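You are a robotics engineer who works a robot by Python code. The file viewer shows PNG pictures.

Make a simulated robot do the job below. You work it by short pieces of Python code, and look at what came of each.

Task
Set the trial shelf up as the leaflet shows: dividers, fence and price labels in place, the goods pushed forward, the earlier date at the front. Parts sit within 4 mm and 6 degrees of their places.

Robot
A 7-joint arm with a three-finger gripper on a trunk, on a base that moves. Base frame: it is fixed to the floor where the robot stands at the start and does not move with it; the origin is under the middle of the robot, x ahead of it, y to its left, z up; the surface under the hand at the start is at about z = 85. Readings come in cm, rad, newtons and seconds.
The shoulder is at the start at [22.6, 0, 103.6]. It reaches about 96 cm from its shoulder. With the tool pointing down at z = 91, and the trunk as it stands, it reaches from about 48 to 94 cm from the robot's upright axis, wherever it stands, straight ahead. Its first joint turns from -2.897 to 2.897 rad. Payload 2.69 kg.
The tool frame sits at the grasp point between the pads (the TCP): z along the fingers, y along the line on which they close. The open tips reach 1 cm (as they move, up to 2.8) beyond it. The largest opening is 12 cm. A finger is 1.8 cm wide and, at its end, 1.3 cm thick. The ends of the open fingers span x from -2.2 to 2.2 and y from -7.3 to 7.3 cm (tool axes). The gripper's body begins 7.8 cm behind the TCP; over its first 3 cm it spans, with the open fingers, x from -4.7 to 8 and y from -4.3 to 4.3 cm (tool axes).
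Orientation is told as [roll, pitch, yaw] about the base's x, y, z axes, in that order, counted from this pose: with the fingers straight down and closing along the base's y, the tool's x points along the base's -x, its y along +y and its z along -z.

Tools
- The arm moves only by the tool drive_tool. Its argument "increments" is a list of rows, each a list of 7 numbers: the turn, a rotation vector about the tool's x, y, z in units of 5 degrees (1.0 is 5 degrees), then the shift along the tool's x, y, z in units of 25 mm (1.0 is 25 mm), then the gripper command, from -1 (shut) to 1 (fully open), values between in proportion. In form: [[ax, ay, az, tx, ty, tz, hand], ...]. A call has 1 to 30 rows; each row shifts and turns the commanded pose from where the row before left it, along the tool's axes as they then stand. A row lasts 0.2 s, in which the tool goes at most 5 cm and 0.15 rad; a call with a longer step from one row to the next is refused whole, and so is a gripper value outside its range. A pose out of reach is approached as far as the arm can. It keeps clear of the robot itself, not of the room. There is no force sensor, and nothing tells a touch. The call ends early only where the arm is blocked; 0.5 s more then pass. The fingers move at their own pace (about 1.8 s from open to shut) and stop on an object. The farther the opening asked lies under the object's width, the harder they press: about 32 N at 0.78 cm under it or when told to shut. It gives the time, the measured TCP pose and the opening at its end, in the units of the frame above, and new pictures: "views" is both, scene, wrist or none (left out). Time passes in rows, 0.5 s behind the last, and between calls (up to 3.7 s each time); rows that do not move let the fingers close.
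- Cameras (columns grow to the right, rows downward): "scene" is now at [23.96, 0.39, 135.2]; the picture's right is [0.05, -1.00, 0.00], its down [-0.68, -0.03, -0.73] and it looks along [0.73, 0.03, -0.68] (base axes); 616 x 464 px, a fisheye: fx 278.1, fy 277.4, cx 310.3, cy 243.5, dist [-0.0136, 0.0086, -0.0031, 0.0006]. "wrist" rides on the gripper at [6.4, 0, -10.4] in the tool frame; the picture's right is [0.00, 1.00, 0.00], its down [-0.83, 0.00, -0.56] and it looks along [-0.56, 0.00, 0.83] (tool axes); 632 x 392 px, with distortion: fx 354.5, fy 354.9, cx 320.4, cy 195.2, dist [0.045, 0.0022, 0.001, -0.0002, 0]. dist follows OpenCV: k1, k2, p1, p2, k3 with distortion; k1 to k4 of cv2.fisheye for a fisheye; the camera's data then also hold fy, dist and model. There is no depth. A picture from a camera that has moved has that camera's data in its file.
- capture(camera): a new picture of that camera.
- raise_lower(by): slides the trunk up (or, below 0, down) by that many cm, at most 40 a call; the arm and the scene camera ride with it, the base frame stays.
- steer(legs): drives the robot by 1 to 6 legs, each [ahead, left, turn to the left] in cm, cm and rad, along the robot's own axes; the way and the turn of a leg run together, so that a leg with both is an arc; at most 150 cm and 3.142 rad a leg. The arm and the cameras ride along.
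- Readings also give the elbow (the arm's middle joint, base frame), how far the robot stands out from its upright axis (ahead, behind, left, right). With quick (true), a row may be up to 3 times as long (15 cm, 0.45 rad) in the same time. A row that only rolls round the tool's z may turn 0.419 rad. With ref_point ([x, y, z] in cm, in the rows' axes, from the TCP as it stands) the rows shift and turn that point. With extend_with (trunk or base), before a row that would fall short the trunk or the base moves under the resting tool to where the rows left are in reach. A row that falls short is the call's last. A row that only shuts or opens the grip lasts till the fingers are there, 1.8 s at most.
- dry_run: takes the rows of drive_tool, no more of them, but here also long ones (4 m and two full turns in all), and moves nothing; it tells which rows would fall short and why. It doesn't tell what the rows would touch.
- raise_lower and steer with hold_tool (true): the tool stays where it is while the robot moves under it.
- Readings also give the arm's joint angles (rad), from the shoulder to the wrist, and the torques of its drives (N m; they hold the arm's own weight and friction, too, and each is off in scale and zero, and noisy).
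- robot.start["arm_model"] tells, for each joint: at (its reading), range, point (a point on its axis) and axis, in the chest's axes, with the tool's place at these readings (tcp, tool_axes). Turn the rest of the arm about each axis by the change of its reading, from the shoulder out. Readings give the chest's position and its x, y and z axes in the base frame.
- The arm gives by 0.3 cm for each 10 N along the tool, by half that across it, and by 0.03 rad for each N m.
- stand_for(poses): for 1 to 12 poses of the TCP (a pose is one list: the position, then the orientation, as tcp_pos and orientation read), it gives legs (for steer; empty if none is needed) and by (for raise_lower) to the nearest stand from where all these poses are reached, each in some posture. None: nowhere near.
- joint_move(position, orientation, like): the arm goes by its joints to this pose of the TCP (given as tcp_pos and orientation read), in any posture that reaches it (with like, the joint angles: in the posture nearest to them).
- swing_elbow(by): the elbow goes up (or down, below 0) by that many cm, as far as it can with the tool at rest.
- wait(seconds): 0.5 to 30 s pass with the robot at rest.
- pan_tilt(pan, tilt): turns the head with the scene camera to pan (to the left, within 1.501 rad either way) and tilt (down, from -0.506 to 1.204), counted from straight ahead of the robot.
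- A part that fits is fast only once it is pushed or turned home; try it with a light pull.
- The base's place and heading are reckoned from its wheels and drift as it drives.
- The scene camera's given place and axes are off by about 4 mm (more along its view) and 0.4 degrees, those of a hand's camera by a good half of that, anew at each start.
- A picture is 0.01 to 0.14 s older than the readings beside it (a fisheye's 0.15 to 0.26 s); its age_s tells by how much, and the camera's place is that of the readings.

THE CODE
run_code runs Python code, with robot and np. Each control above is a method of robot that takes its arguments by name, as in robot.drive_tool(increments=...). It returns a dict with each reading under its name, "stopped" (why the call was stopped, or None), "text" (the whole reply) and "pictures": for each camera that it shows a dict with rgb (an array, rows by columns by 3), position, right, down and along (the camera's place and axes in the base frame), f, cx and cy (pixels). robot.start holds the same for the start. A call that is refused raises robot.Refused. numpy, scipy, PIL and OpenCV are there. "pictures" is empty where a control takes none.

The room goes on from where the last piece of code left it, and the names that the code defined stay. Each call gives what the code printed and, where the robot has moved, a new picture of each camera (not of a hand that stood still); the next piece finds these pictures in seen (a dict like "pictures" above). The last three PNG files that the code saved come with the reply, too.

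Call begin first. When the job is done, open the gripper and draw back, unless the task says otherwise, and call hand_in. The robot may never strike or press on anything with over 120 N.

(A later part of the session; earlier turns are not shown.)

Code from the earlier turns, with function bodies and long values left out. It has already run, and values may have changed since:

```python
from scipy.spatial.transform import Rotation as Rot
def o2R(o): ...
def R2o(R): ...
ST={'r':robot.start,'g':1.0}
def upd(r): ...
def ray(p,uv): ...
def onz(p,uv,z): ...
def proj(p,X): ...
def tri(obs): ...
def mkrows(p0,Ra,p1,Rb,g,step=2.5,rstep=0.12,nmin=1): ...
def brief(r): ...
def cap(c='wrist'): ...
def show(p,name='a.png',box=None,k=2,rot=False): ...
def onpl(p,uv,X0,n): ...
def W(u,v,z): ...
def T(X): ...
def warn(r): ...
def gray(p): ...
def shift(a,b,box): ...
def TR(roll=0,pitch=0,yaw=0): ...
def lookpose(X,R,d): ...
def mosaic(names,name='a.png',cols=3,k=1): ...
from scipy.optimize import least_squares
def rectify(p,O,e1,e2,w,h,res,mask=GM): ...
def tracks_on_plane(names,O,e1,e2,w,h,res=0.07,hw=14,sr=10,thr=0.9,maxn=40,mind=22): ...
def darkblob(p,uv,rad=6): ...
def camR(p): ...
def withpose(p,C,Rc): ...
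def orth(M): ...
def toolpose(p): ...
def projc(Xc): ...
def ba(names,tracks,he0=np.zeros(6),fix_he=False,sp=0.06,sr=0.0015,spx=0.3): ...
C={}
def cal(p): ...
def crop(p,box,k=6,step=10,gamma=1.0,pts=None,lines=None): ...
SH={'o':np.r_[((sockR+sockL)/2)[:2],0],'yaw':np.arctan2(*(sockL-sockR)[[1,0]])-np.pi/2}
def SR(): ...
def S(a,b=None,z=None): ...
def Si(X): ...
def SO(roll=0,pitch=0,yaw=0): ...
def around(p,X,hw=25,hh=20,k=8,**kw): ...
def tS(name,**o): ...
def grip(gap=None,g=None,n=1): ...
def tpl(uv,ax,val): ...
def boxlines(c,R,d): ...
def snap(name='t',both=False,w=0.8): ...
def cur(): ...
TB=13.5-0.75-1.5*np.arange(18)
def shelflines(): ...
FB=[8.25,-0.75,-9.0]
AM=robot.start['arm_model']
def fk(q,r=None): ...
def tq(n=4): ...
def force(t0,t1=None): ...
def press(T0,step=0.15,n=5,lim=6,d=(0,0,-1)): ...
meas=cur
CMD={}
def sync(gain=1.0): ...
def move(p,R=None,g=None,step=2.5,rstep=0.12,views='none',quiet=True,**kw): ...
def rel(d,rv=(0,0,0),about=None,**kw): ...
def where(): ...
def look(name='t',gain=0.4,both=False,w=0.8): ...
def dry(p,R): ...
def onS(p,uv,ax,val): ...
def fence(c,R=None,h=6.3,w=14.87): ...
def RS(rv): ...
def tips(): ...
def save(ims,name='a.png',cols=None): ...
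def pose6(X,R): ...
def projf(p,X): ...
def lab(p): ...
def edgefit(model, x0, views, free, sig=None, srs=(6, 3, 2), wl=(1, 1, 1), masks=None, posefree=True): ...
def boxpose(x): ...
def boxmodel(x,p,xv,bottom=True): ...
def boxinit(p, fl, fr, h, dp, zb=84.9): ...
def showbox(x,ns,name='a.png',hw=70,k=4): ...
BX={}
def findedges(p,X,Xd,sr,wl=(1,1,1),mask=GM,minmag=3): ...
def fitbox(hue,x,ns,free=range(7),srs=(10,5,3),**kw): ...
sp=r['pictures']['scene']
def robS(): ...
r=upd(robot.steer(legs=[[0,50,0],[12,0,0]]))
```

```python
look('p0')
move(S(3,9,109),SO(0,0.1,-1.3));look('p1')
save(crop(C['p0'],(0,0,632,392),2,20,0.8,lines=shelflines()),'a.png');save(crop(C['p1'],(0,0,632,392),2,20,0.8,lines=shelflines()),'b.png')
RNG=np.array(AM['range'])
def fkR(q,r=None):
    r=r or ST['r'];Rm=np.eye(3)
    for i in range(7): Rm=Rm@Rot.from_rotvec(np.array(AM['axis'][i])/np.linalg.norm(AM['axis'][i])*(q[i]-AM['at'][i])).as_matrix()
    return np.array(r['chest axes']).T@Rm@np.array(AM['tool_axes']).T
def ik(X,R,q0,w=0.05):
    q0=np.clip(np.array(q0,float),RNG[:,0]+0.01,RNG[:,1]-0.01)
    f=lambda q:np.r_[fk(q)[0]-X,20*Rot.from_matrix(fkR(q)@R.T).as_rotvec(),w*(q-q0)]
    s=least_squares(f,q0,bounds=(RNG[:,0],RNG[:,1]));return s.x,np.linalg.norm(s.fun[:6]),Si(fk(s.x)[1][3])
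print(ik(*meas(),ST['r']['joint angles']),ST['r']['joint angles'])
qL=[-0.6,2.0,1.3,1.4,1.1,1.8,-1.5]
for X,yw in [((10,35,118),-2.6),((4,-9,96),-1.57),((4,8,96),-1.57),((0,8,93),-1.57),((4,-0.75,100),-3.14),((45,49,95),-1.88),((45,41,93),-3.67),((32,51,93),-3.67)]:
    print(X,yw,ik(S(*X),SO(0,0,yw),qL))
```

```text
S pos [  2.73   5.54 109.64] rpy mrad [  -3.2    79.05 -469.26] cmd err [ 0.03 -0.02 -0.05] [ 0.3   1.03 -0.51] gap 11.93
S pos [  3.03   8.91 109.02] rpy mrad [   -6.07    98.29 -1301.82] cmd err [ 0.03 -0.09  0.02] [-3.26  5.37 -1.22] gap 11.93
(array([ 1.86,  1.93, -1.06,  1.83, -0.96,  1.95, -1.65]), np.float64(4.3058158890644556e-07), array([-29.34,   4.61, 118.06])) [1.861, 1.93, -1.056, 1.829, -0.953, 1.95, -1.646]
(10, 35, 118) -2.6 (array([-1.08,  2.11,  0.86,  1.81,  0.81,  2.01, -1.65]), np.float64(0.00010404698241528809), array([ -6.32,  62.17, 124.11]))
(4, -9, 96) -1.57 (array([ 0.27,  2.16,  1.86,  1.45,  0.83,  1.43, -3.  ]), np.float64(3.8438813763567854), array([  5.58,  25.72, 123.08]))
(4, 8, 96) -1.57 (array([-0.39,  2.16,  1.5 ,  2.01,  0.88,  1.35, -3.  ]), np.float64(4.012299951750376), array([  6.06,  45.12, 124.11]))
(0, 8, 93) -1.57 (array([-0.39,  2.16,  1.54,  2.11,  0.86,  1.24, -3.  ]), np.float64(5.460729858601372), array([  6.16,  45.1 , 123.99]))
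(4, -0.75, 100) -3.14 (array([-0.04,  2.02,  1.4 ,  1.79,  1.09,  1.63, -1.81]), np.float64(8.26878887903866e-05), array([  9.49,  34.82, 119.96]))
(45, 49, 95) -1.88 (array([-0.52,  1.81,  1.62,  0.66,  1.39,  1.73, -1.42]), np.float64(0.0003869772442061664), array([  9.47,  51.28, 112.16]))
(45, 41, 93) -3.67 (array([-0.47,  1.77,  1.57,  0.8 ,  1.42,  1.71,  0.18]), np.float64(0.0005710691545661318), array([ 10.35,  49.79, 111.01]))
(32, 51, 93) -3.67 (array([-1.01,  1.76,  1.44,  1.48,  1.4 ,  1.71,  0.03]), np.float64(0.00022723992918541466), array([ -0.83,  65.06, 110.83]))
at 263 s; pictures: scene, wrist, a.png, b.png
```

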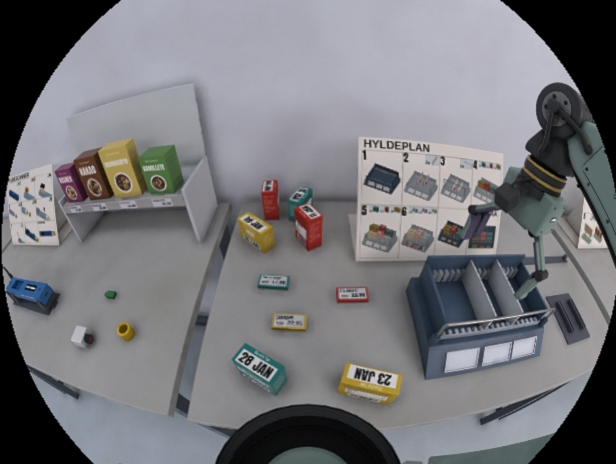

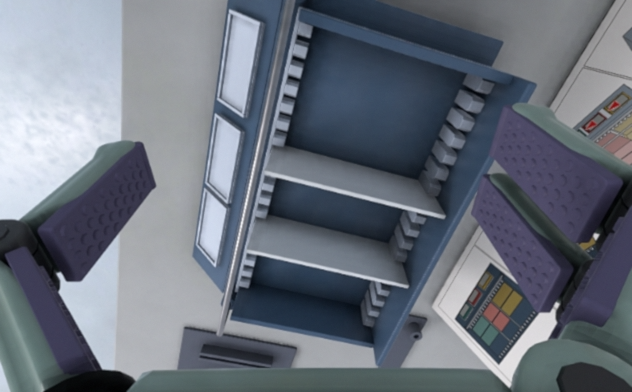

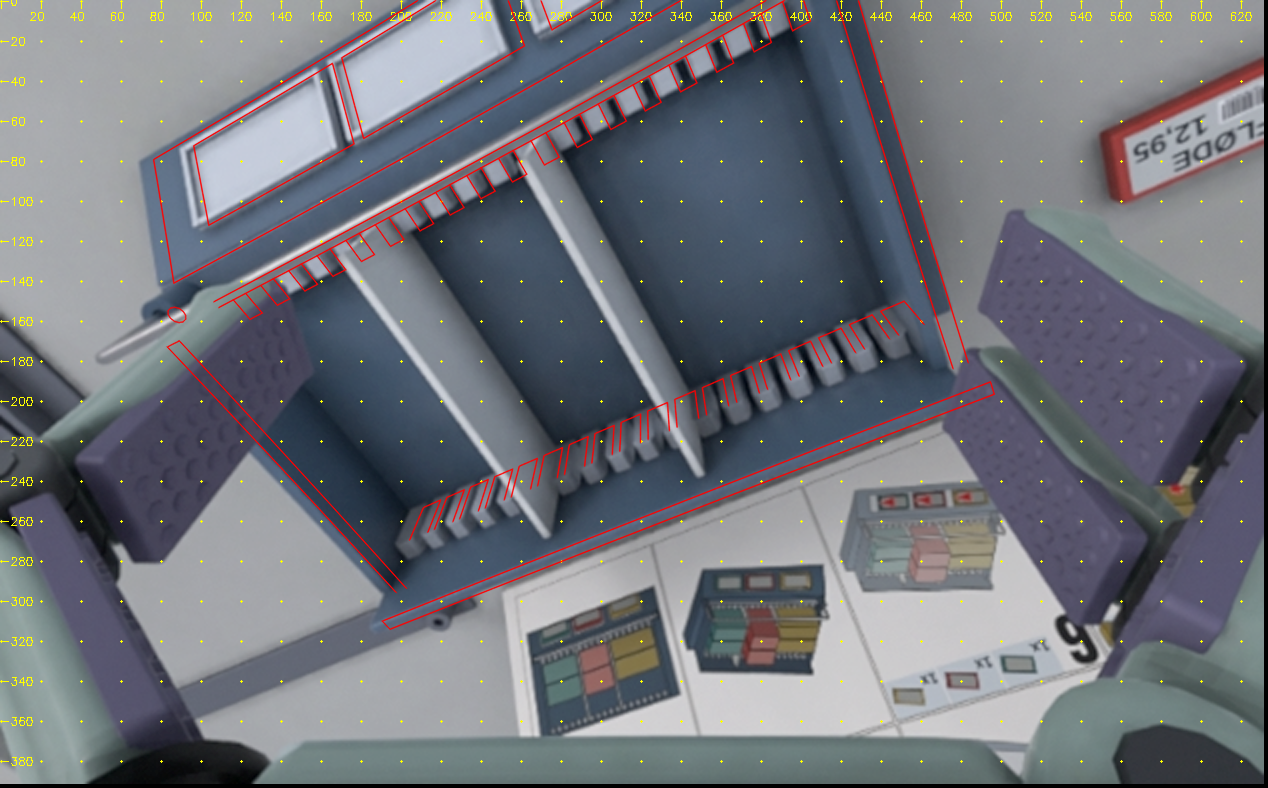

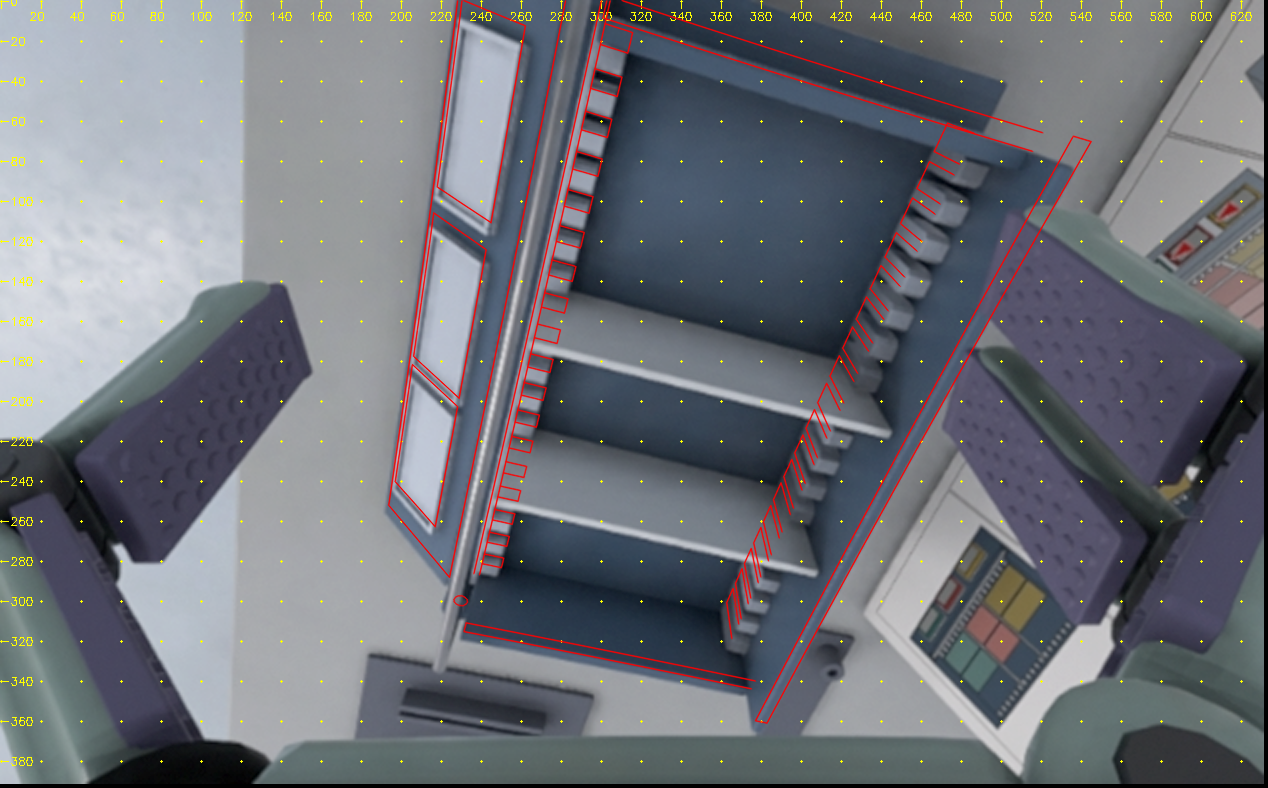

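```python
def segs(L,dens=1.2):
    Ps=[];Ds=[]
    for l in L:
        l=np.array(l,float)
        for A,Bq in zip(l[:-1],l[1:]):
            n=np.linalg.norm(Bq-A)
            for t in np.linspace(0.1,0.9,max(2,int(n*dens))): Ps.append(A+t*(Bq-A));Ds.append((Bq-A)/n)
    return np.array(Ps),np.array(Ds)
def shelfsegs(cam):
    L=[[(-1.03,-15.82,89.85),(-5.88,-15.82,85.05),(-5.88,15.82,85.05),(-1.03,15.82,89.85)]]
    if cam[1]>15.82: L=[[(-1.03,-15.82,89.85),(-5.88,-15.82,85.05),(-5.88,15.82,85.05)]]
    if cam[1]<-15.82: L=[[(-5.88,-15.82,85.05),(-5.88,15.82,85.05),(-1.03,15.82,89.85)]]
    for c in FB:
        for s in (-1,1):
            if s*(cam[1]-c)<3.88+0.5: L.append([(-5.42,c+s*3.88,86.39),(-2.36,c+s*3.88,89.4)])
    if cam[0]<15: L.append([(16.05,-14.1,96.72),(16.05,14.1,96.72)])
    for s in (-1,1):
        if s*cam[1]<13.5: L.append([(0.65,s*13.95,95),(15.4,s*13.95,95)])
    for c in (3.0,-4.5):
        for s in (-1,1):
            if s*(cam[1]-c)<0.2: L.append([(0.7,c+s*0.175,95.85),(15.3,c+s*0.175,95.85)])
    if cam[0]<13:
        for c in TB:
            if abs(c-cam[1])<9: L.append([(14.4,c-0.45,89.95),(14.4,c+0.45,89.95)])
    if cam[0]<1.6:
        for c in TB: L.append([(1.62,c-0.3,91.17),(1.62,c+0.3,91.17)])
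    return segs(L)
def shelfmodel(x,p,xv):
    Ps,Ds=shelfsegs(Si(p['position']));Q=Rot.from_euler('z',x[2]).as_matrix()
    return S(Ps@Q.T+[x[0],x[1],x[3]]),Ds@Q.T@SR().T
def reloc(ns,x0=(0,0,0,0),apply=True,srs=(6,3,2),masks=None):
    x,d=edgefit(shelfmodel,x0,[C[n] for n in ns],range(4),srs=srs,masks=masks)
    if apply: SH['o']=S(x[0],x[1],0);SH['yaw']+=x[2]
    return x
SH0=dict(SH)
reloc(['j0','c0','c1','c5'],apply=False)
reloc(['p0','p1'],(-0.1,-0.6,0,0))
save(crop(C['p0'],(0,0,632,392),2,20,0.8,lines=shelflines()),'a.png');save(crop(C['p1'],(0,0,632,392),2,20,0.8,lines=shelflines()),'b.png')
for X,yw in [((4,-9,104),-1.57),((4,-9,96),-1.57),((-1,-9,93),-1.57),((4,-0.75,99),0),((4,-0.75,105),0)]:
    print(X,yw);dry(S(*X),SO(0,0,yw))
```

```text
fit [-0.016, -0.015, 0.001, 0.044] n [205, 147, 164, 148] med [0.18, 0.23, 0.21, 0.23]
fit [-0.093, -0.713, -0.002, -0.025] n [174, 146] med [0.14, 0.33]
(4, -9, 104) -1.57
every row is in reach
(4, -9, 96) -1.57
every row is in reach
(-1, -9, 93) -1.57
every row is in reach
(4, -0.75, 99) 0
would fall short: row 9 (row 9: joint 6, 7 at its end (1 is at the shoulder); short by 1.1 cm and 0.087 rad; another posture of the arm reaches the last pose; with extend_with the robot looks for a place from which the rows are in reach)
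(4, -0.75, 105) 0
would fall short: row 9 (row 9: joint 6, 7 at its end (1 is at the shoulder); short by 1.1 cm and 0.122 rad; another posture of the arm reaches the last pose; with extend_with the robot looks for a place from which the rows are in reach)
at 263 s; pictures: scene, wrist, a.png, b.png
```

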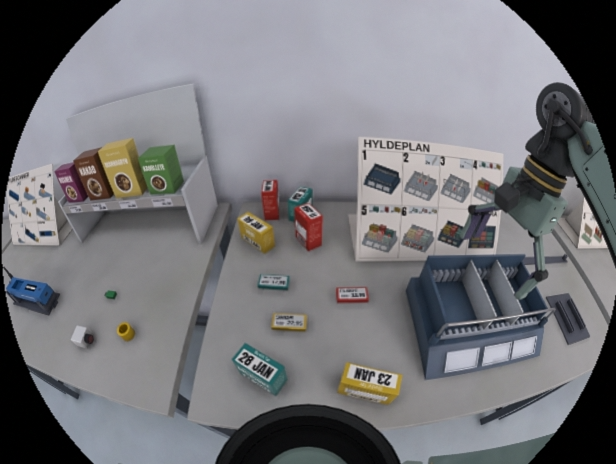

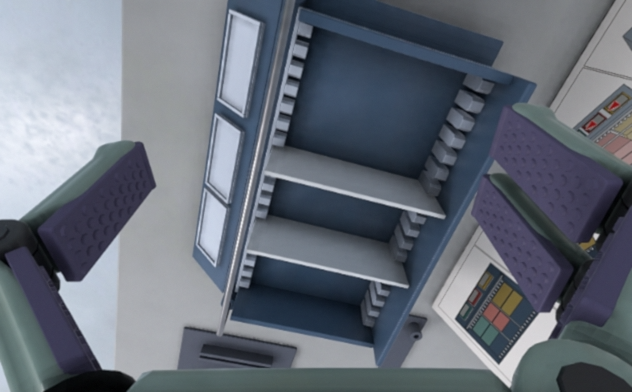

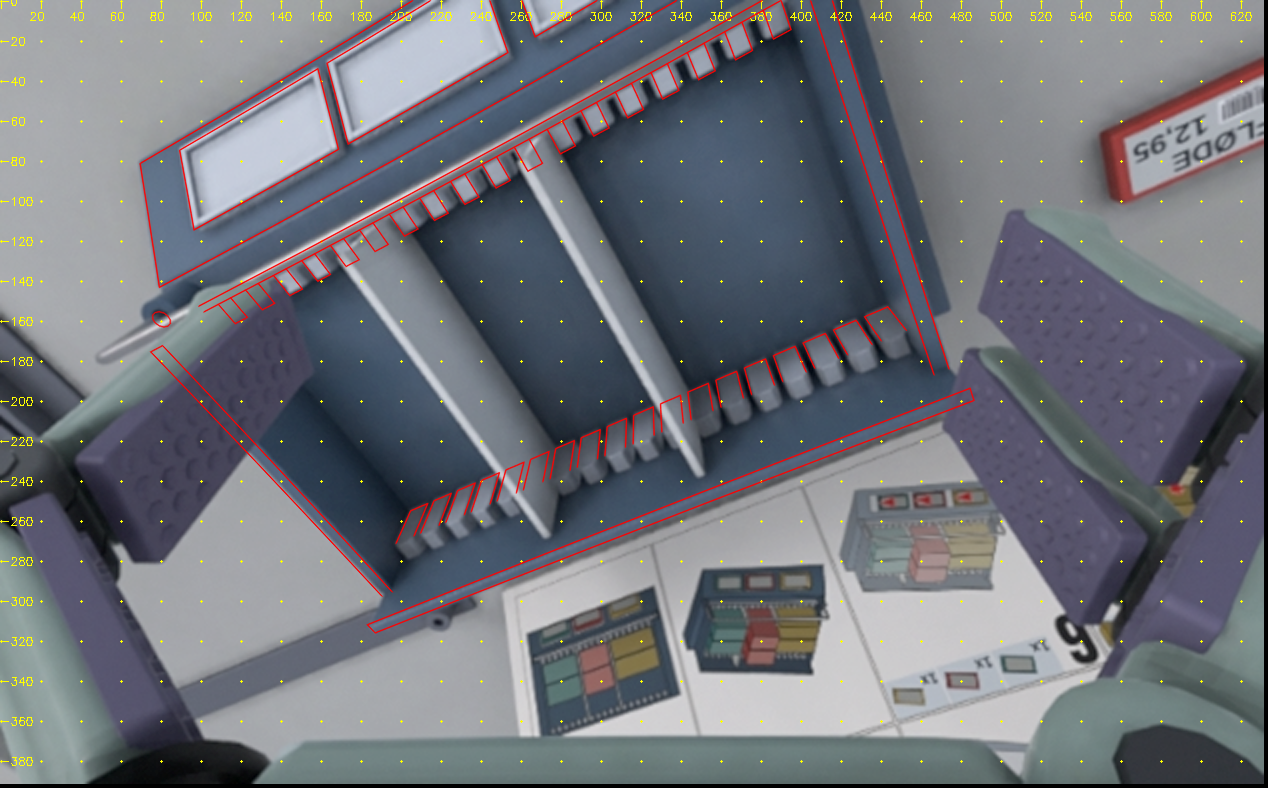

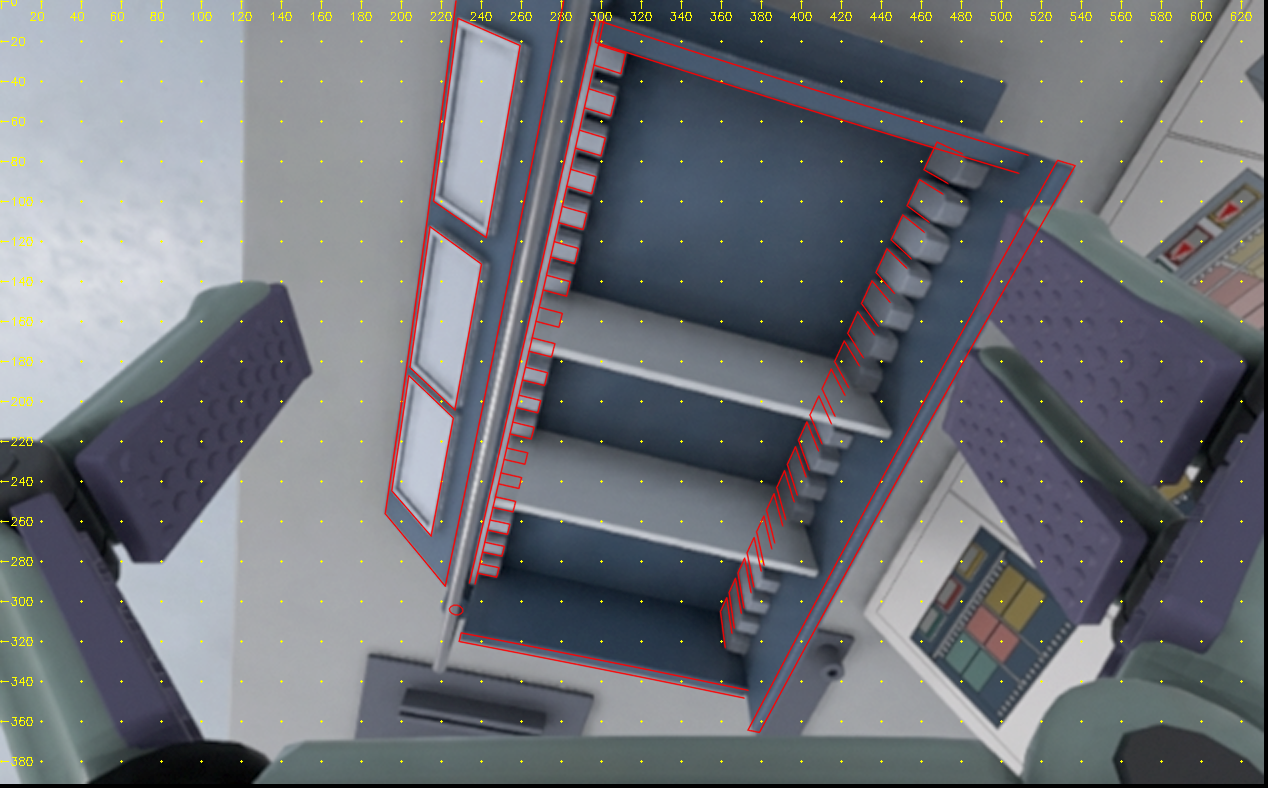

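```python
move(S(20,40,110),SO(0,0,-0.6))
move(S(27,45,106),SO(0,0,0));look('q0')
move(S(34,45,106),SO(0,0.1,-0.8));look('q1');print(ST['r']['joint angles'])
move(S(37,45,106),SO(0.15,0.2,-1.57));look('q2');print(ST['r']['joint angles'])
for n,f in zip(['q0','q1','q2'],'abc'): save(crop(C[n],(0,0,632,392),2,20,0.9),f+'.png')
```

```text
S pos [ 26.98  44.91 105.98] rpy mrad [-0.44  4.15  0.97] cmd err [-0.02 -0.09 -0.02] [-0.44  4.15  0.97] gap 11.93
S pos [ 33.9   45.   106.09] rpy mrad [  -0.59  101.86 -800.39] cmd err [-0.1   0.    0.09] [ 0.92  1.72 -0.33] gap 11.93
[0.539, 1.955, -1.398, 1.168, -1.164, 1.874, -1.604]
S pos [ 36.93  45.09 105.86] rpy mrad [  145.85   202.47 -1573.07] cmd err [-0.07  0.09 -0.14] [ 2.47  4.07 -2.24] gap 11.93
[0.66, 1.948, -1.372, 1.3, -1.194, 1.606, -0.822]
at 273 s; pictures: scene, wrist, a.png, b.png, c.png
```

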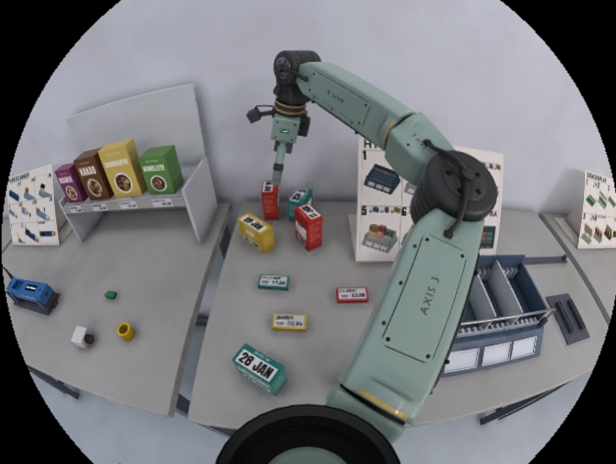

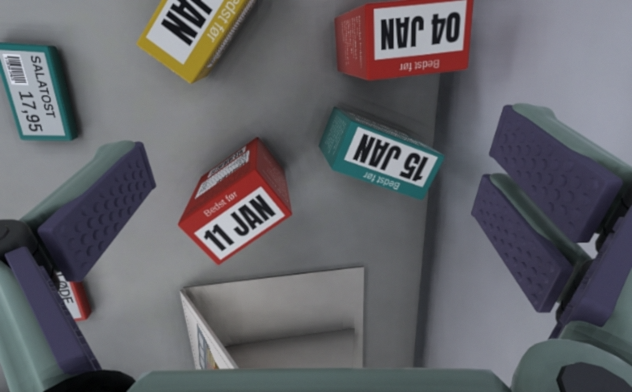

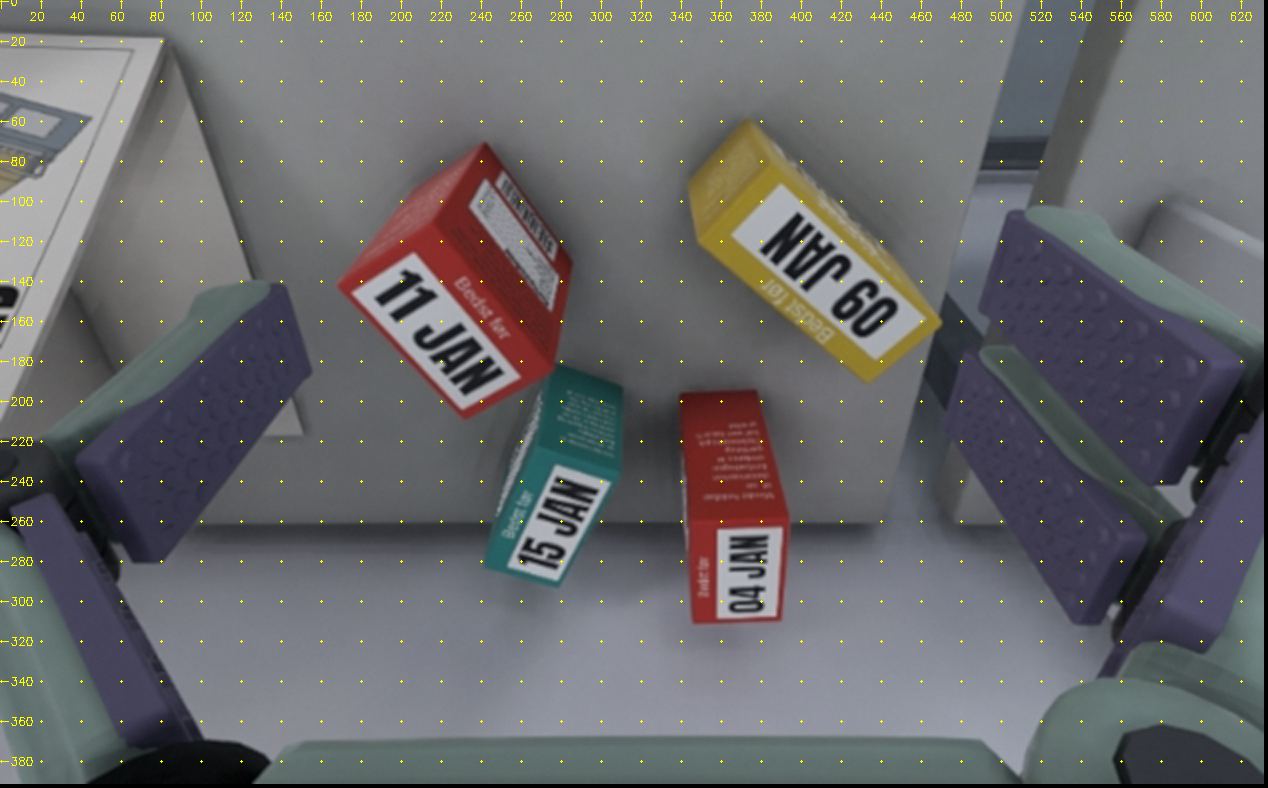

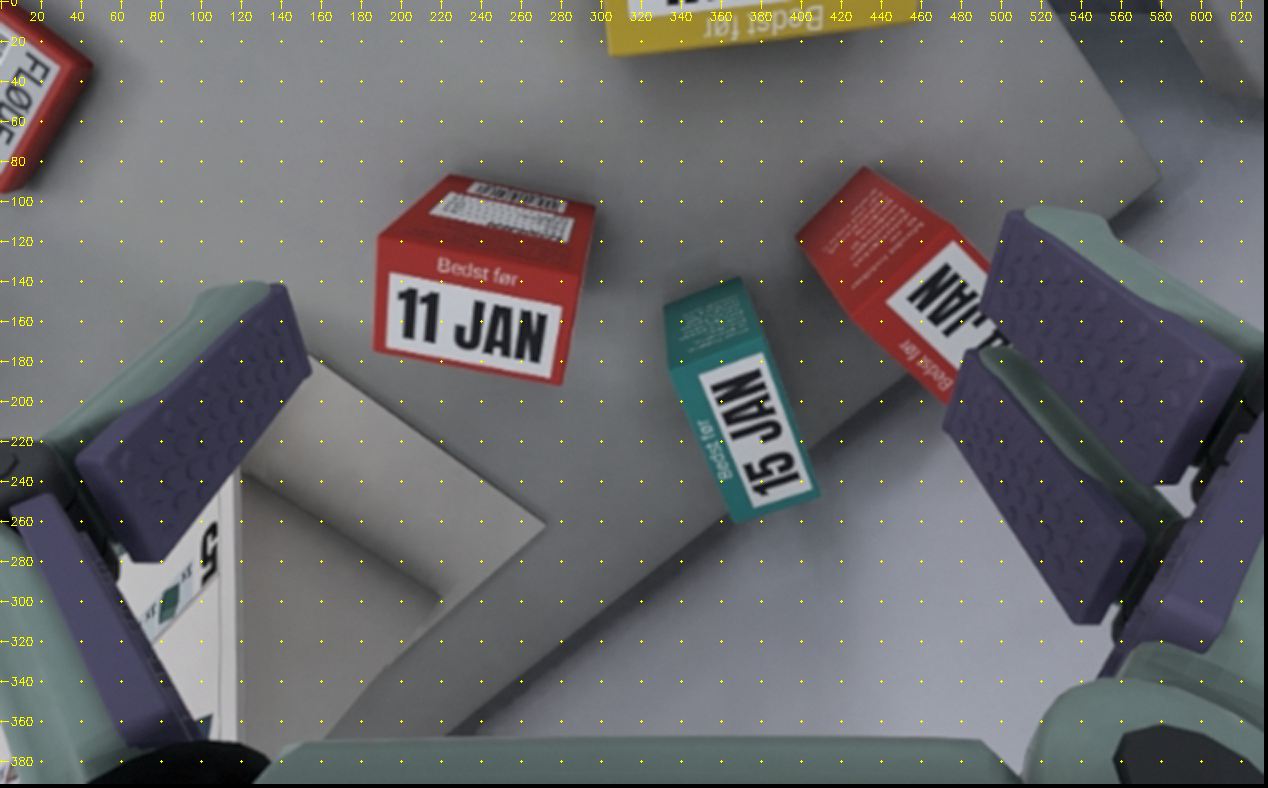

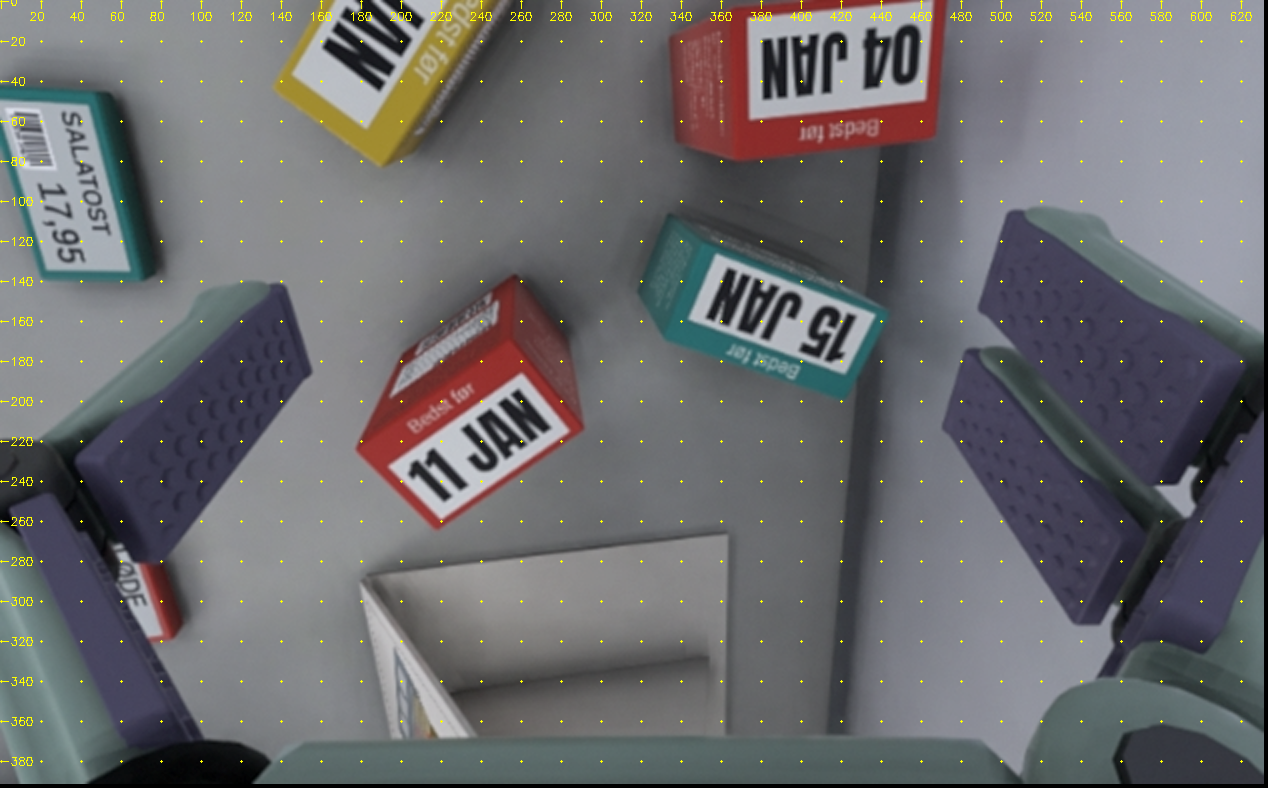

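```python
print(tS('red11 top',q0=(232,209),q1=(281,191),q2=(291,213)))
qs=('q0','q1','q2')
BX['r11']=fitbox('r',boxinit(C['q0'],(168,142),(232,209),9.5,4.2,85),qs)
BX['r04']=fitbox('r',boxinit(C['q0'],(390,310),(394,257),9.5,4.2,85),qs)
BX['t15']=fitbox('t',boxinit(C['q0'],(278,293),(309,237),7.1,3.85,85),qs)
BX['y09']=fitbox('y',boxinit(C['q0'],(470,161),(381,85),6.8,3.75,85),qs)
ims=[]
for k in ('r11','r04','t15','y09'):
    c,R,D=boxpose(BX[k]);ims+=[around(C[n],c,75,75,k=3,step=20,lines=boxlines(c,R,D)) for n in qs]
save(ims,cols=4)
print('table back edge',onS(C['q0'],(330,261),2,85),onS(C['q2'],(425,240),2,85),'wall shadow',onS(C['q2'],(435,240),2,85))
print('leaflet',onS(C['q2'],(180,288),2,85),onS(C['q2'],(363,266),2,85))
print('wall-floor', onS(C['q0'],(510,84),2,0))
```

```text
red11 top [36.51 38.53 94.51] [[1.0, -0.4], [-0.3, 0.0], [0.5, 0.8]]
[36.51 38.53 94.51]
fit [32.673, 38.45, 2.135, 4.152, 6.563, 9.982, 84.626] n [79, 75, 76] med [0.11, 0.09, 0.12]
fit [44.838, 49.516, -1.51, 4.161, 6.443, 9.84, 84.933] n [78, 58, 65] med [0.13, 0.19, 0.13]
fit [44.344, 40.91, -1.978, 3.979, 8.025, 7.305, 84.84] n [66, 74, 70] med [0.14, 0.18, 0.3]
fit [32.302, 52.063, -0.698, 3.723, 9.694, 6.762, 84.913] n [78, 23, 39] med [0.27, 0.08, 0.22]
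table back edge [51.19 46.43 85.  ] [51.32 29.48 85.  ] wall shadow [52.48 29.35 85.  ]
leaflet [25.12 26.8  85.  ] [44.41 26.97 85.  ]
wall-floor [ 55.03 106.76  -0.  ]
at 273 s; pictures: a.png
```

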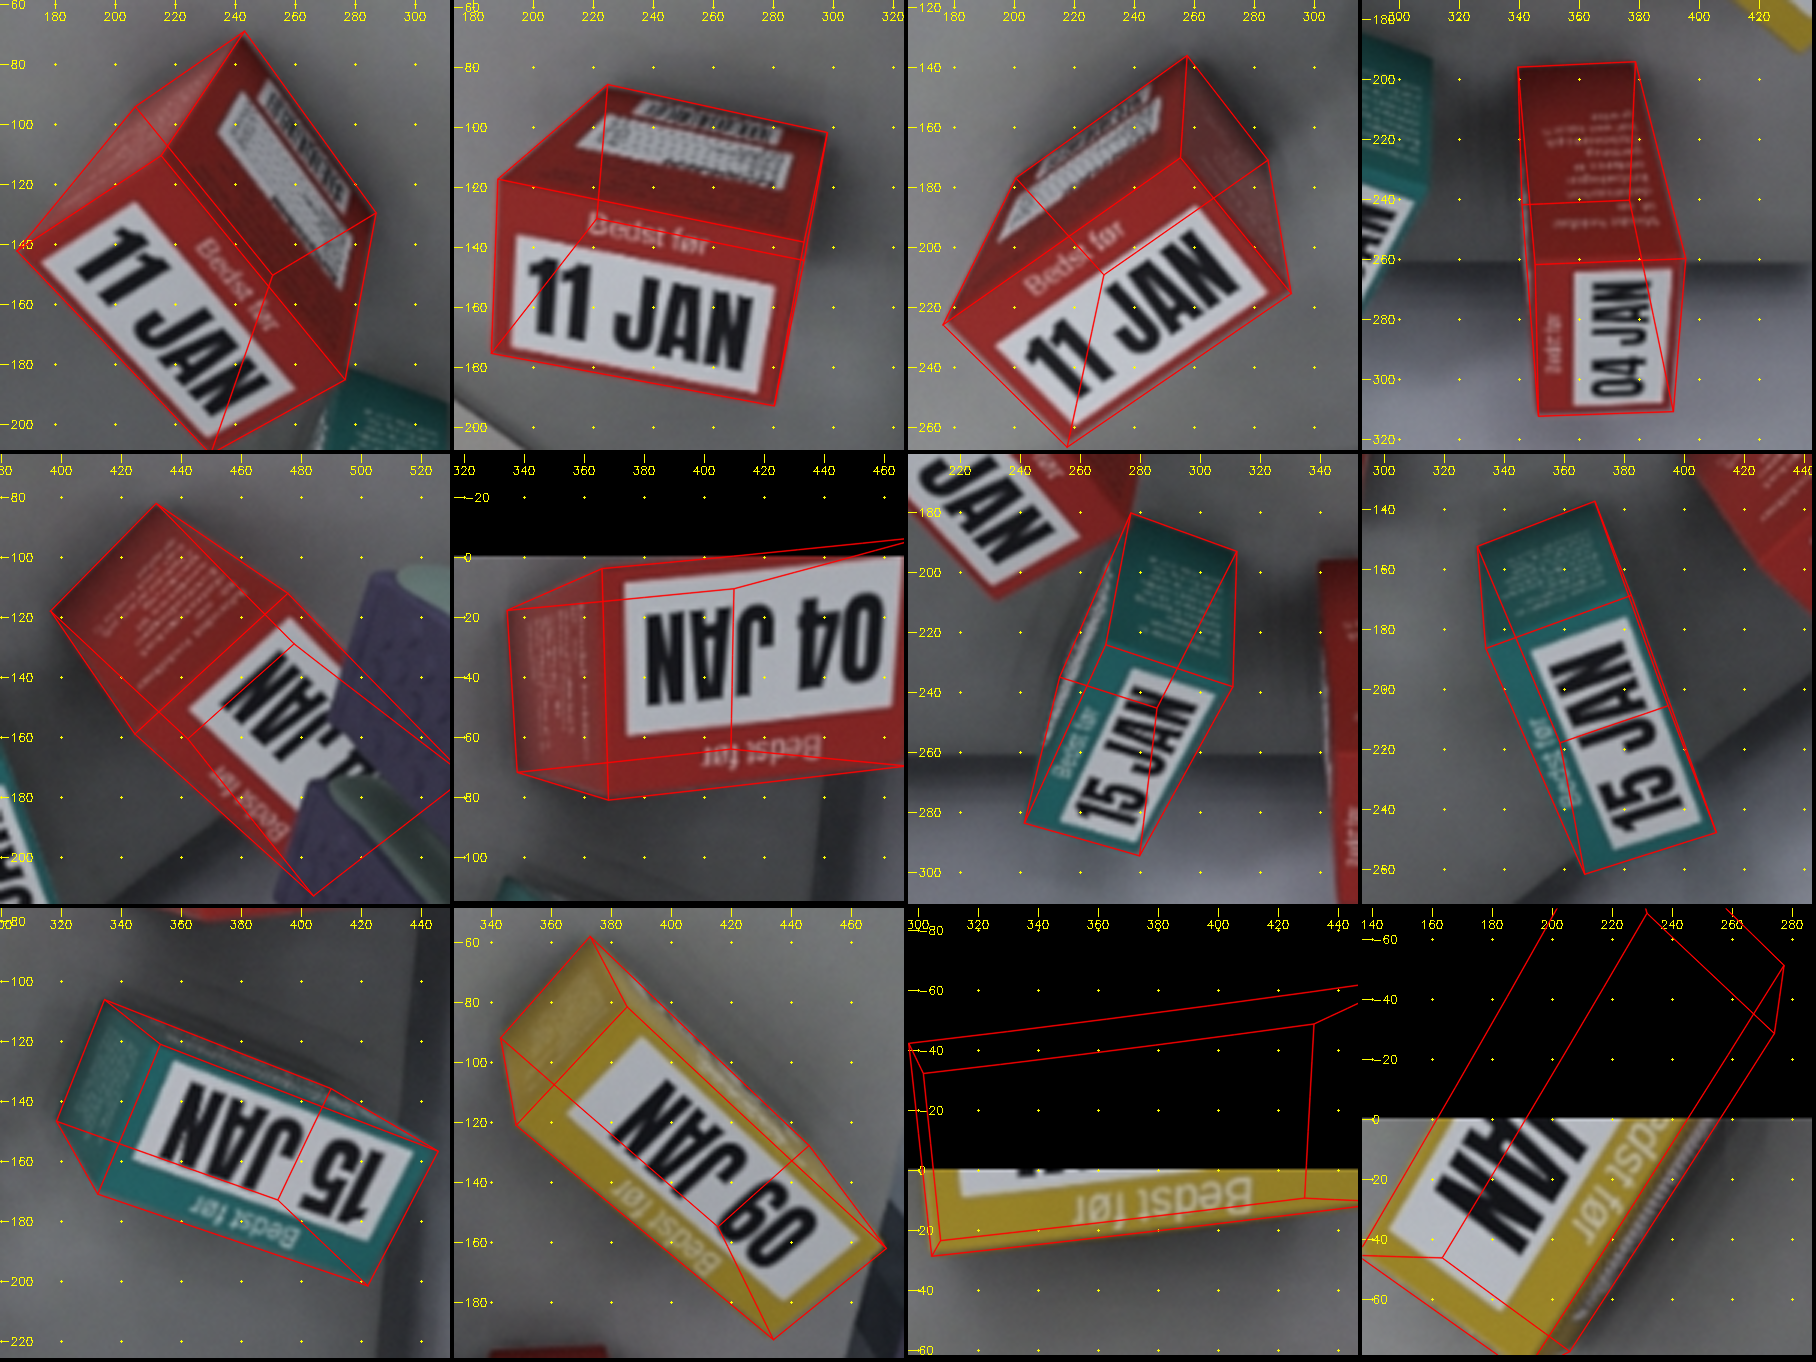

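```python
def turn(X,yaw0,yaw1,**kw):
    n=int(np.ceil(abs(yaw1-yaw0)/1.6));X0=CMD['p'].copy()
    for i in range(1,n+1): move(X0+(X-X0)*i/n,SO(0,0,yaw0+(yaw1-yaw0)*i/n),rstep=0.14,**kw)
move(S(30,48,108),SO(0,0,-1.57))
x=BX['r04'];psi=x[2]-np.pi
turn(S(30,48,108),-1.57,psi)
grip(8.6)
print(ST['r']['joint angles'])
dry(S(x[0],x[1],103),SO(0,0,psi));dry(S(x[0],x[1],95),SO(0,0,psi))
move(S(41,x[1],104),SO(0,0,psi),step=1.5);look('r0',both=True);print(ST['r']['joint angles'])
c,R,D=boxpose(x)
save(crop(C['r0'],(0,0,632,392),2,20,0.9,lines=boxlines(c,R,D)))
```

```text
gap 8.57 tcp [ 30.01  48.06 107.97]
[0.588, 2.091, -1.44, 1.363, -1.077, 1.784, 2.379]
every row is in reach
every row is in reach
S pos [ 40.92  49.66 104.  ] rpy mrad [  -2.38   -1.96 1627.21] cmd err [-0.08  0.14 -0.  ] [ 2.1  -2.26 -4.05] gap 8.57
[0.253, 1.977, -1.625, 0.815, -1.232, 1.806, 2.107]
at 284 s; pictures: scene, wrist, a.png
```

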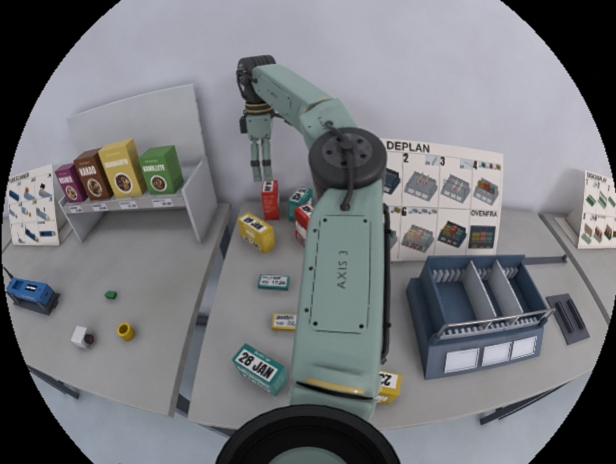

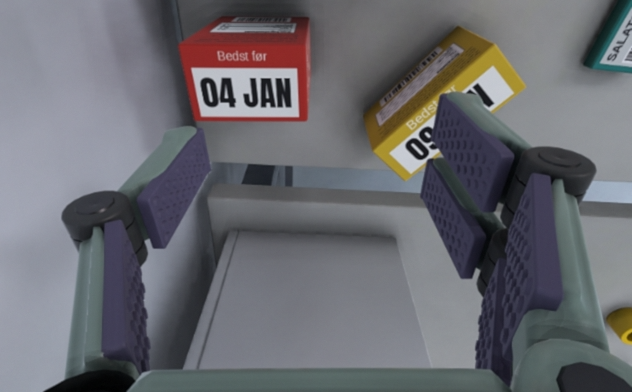

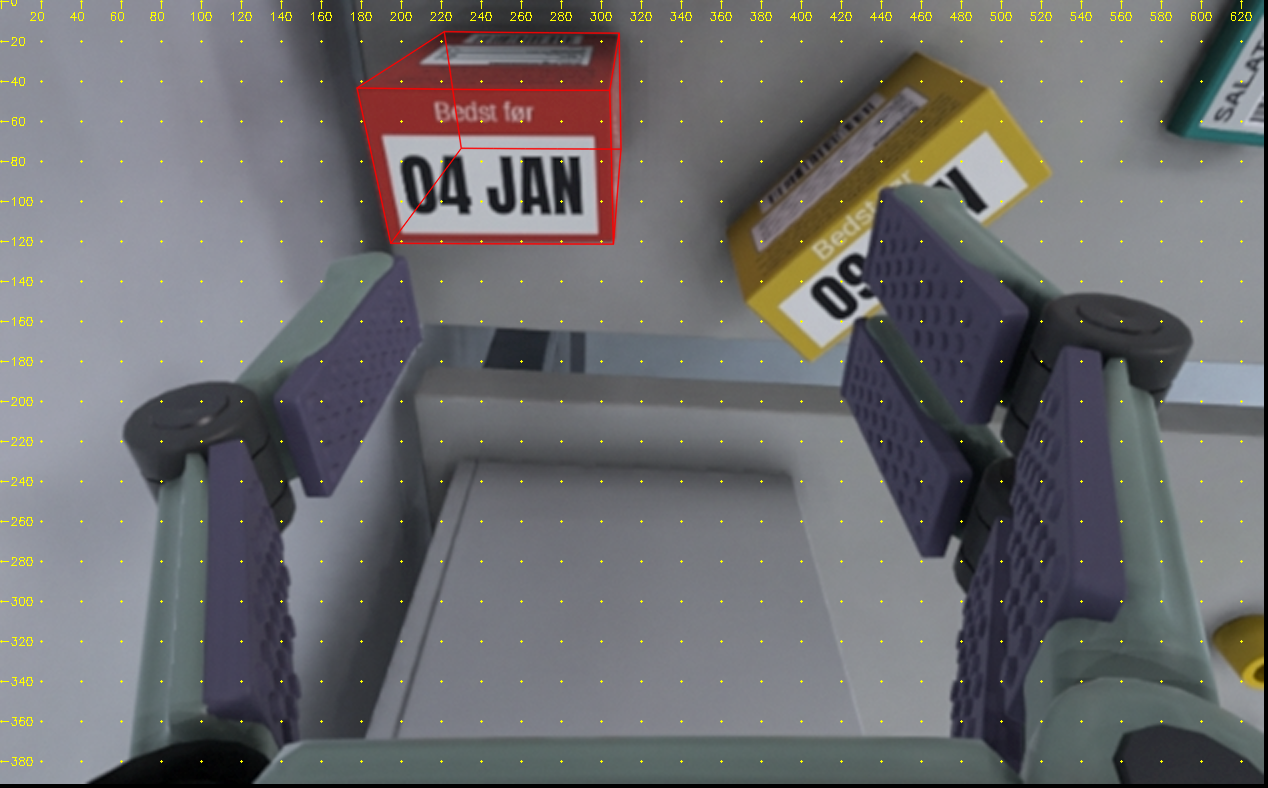

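```python
grip(8.0)
move(S(x[0],x[1],100),SO(0,0,psi),step=1.0);look('r1')
BX['r04']=x=fitbox('r',x,('q0','q1','q2','r0'),srs=(3,2));psi=x[2]-np.pi
T0=tq(2)
move(S(x[0],x[1],95.05),SO(0,0,psi),step=0.8);look('r2');force(T0)
c,R,D=boxpose(x)
save([crop(C[n],(120,0,520,300),2,20,0.9,lines=boxlines(c,R,D)) for n in ('r1','r2')])
```

```text
gap 7.97 tcp [ 40.98  49.63 103.95]
S pos [ 44.77  49.56 100.03] rpy mrad [   0.45   -2.17 1634.29] cmd err [-0.07  0.05  0.03] [2.14 0.58 3.03] gap 7.97
fit [44.864, 49.518, -1.51, 4.152, 6.533, 9.742, 84.963] n [80, 59, 66, 71] med [0.17, 0.22, 0.2, 0.14]
S pos [44.82 49.59 95.02] rpy mrad [   0.42   -1.66 1635.19] cmd err [-0.04  0.07 -0.03] [1.63 0.52 4.01] gap 7.97
force on tool (S axes) N [ 0.83  0.12 -0.4 ] torque [-0.57  0.1  -0.06]
at 290 s; pictures: scene, wrist, a.png
```

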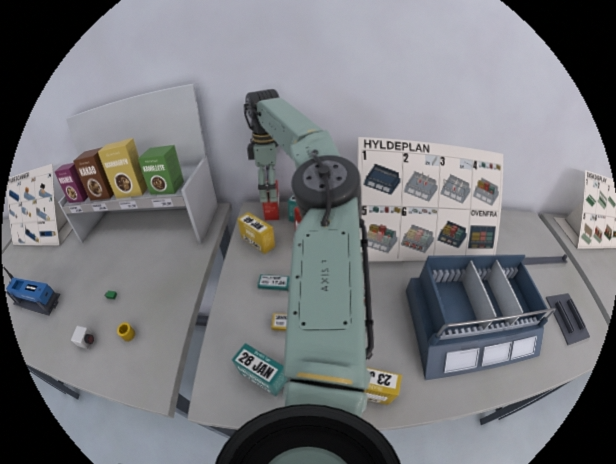

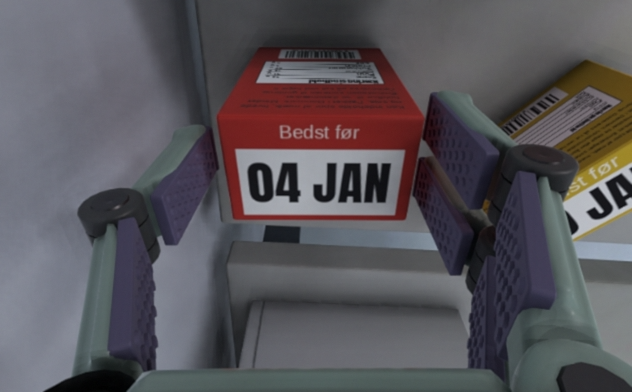

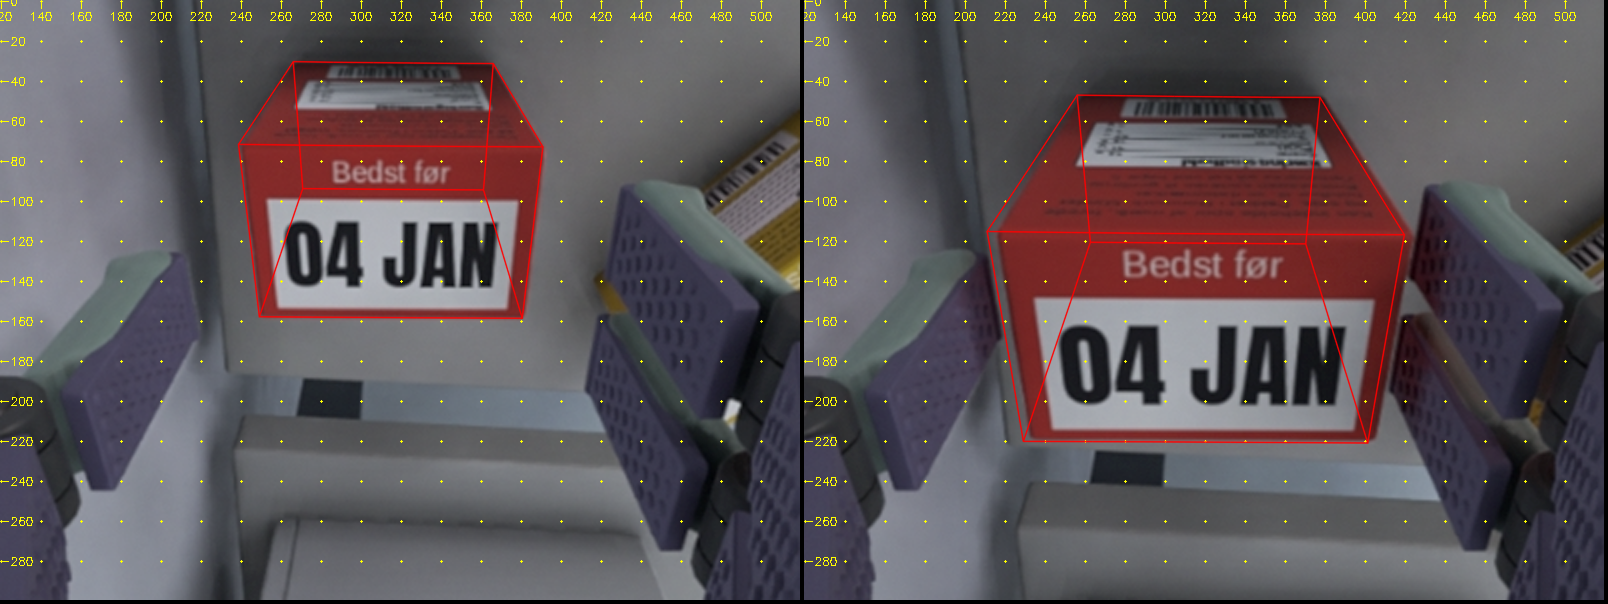

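```python
rel((-0.06,0,0));grip(6.9);grip(5.85);look('r3',0)
HZ=meas()[0][2]-84.97;print('TCP above box bottom',HZ)
rel((0,0,2),step=0.5);rel((-3,0,10),step=1.5);look('r4')
def inhand(hue,x,n,ref):
    # box pose predicted from the grasp picture, then refit in picture n (planar pose only)
    t0,Rr=C[ref]['T'];t1,R1=C[n]['T'];c,Rb,D=boxpose(x)
    c1=t1+R1@(Rr.T@(c-t0));Rb1=R1@Rr.T@Rb;s=Si(c1)
    y=x.copy();y[:2]=s[:2];y[6]=s[2]-x[5]/2;v=SR().T@Rb1[:,0];y[2]=np.arctan2(v[1],v[0]);return y
y=inhand('r',x,'r4','r3');c,R,D=boxpose(y)
save(crop(C['r4'],(120,0,520,300),3,20,0.9,lines=boxlines(c,R,D)))
```

```text
gap 6.85 tcp [44.91 49.63 95.05]
gap 6.56 tcp [44.92 49.64 95.06]
S pos [44.85 49.68 95.09] rpy mrad [   0.31    6.5  1633.64] cmd err [0.07 0.14 0.06] [-7.16 -0.3   0.85] gap 6.56
TCP above box bottom 10.122649011645962
S pos [ 41.81  49.57 107.01] rpy mrad [   0.72    7.25 1634.63] cmd err [ 0.03  0.03 -0.03] [-7.93  0.06  1.85] gap 6.56
at 297 s; pictures: scene, wrist, a.png
```

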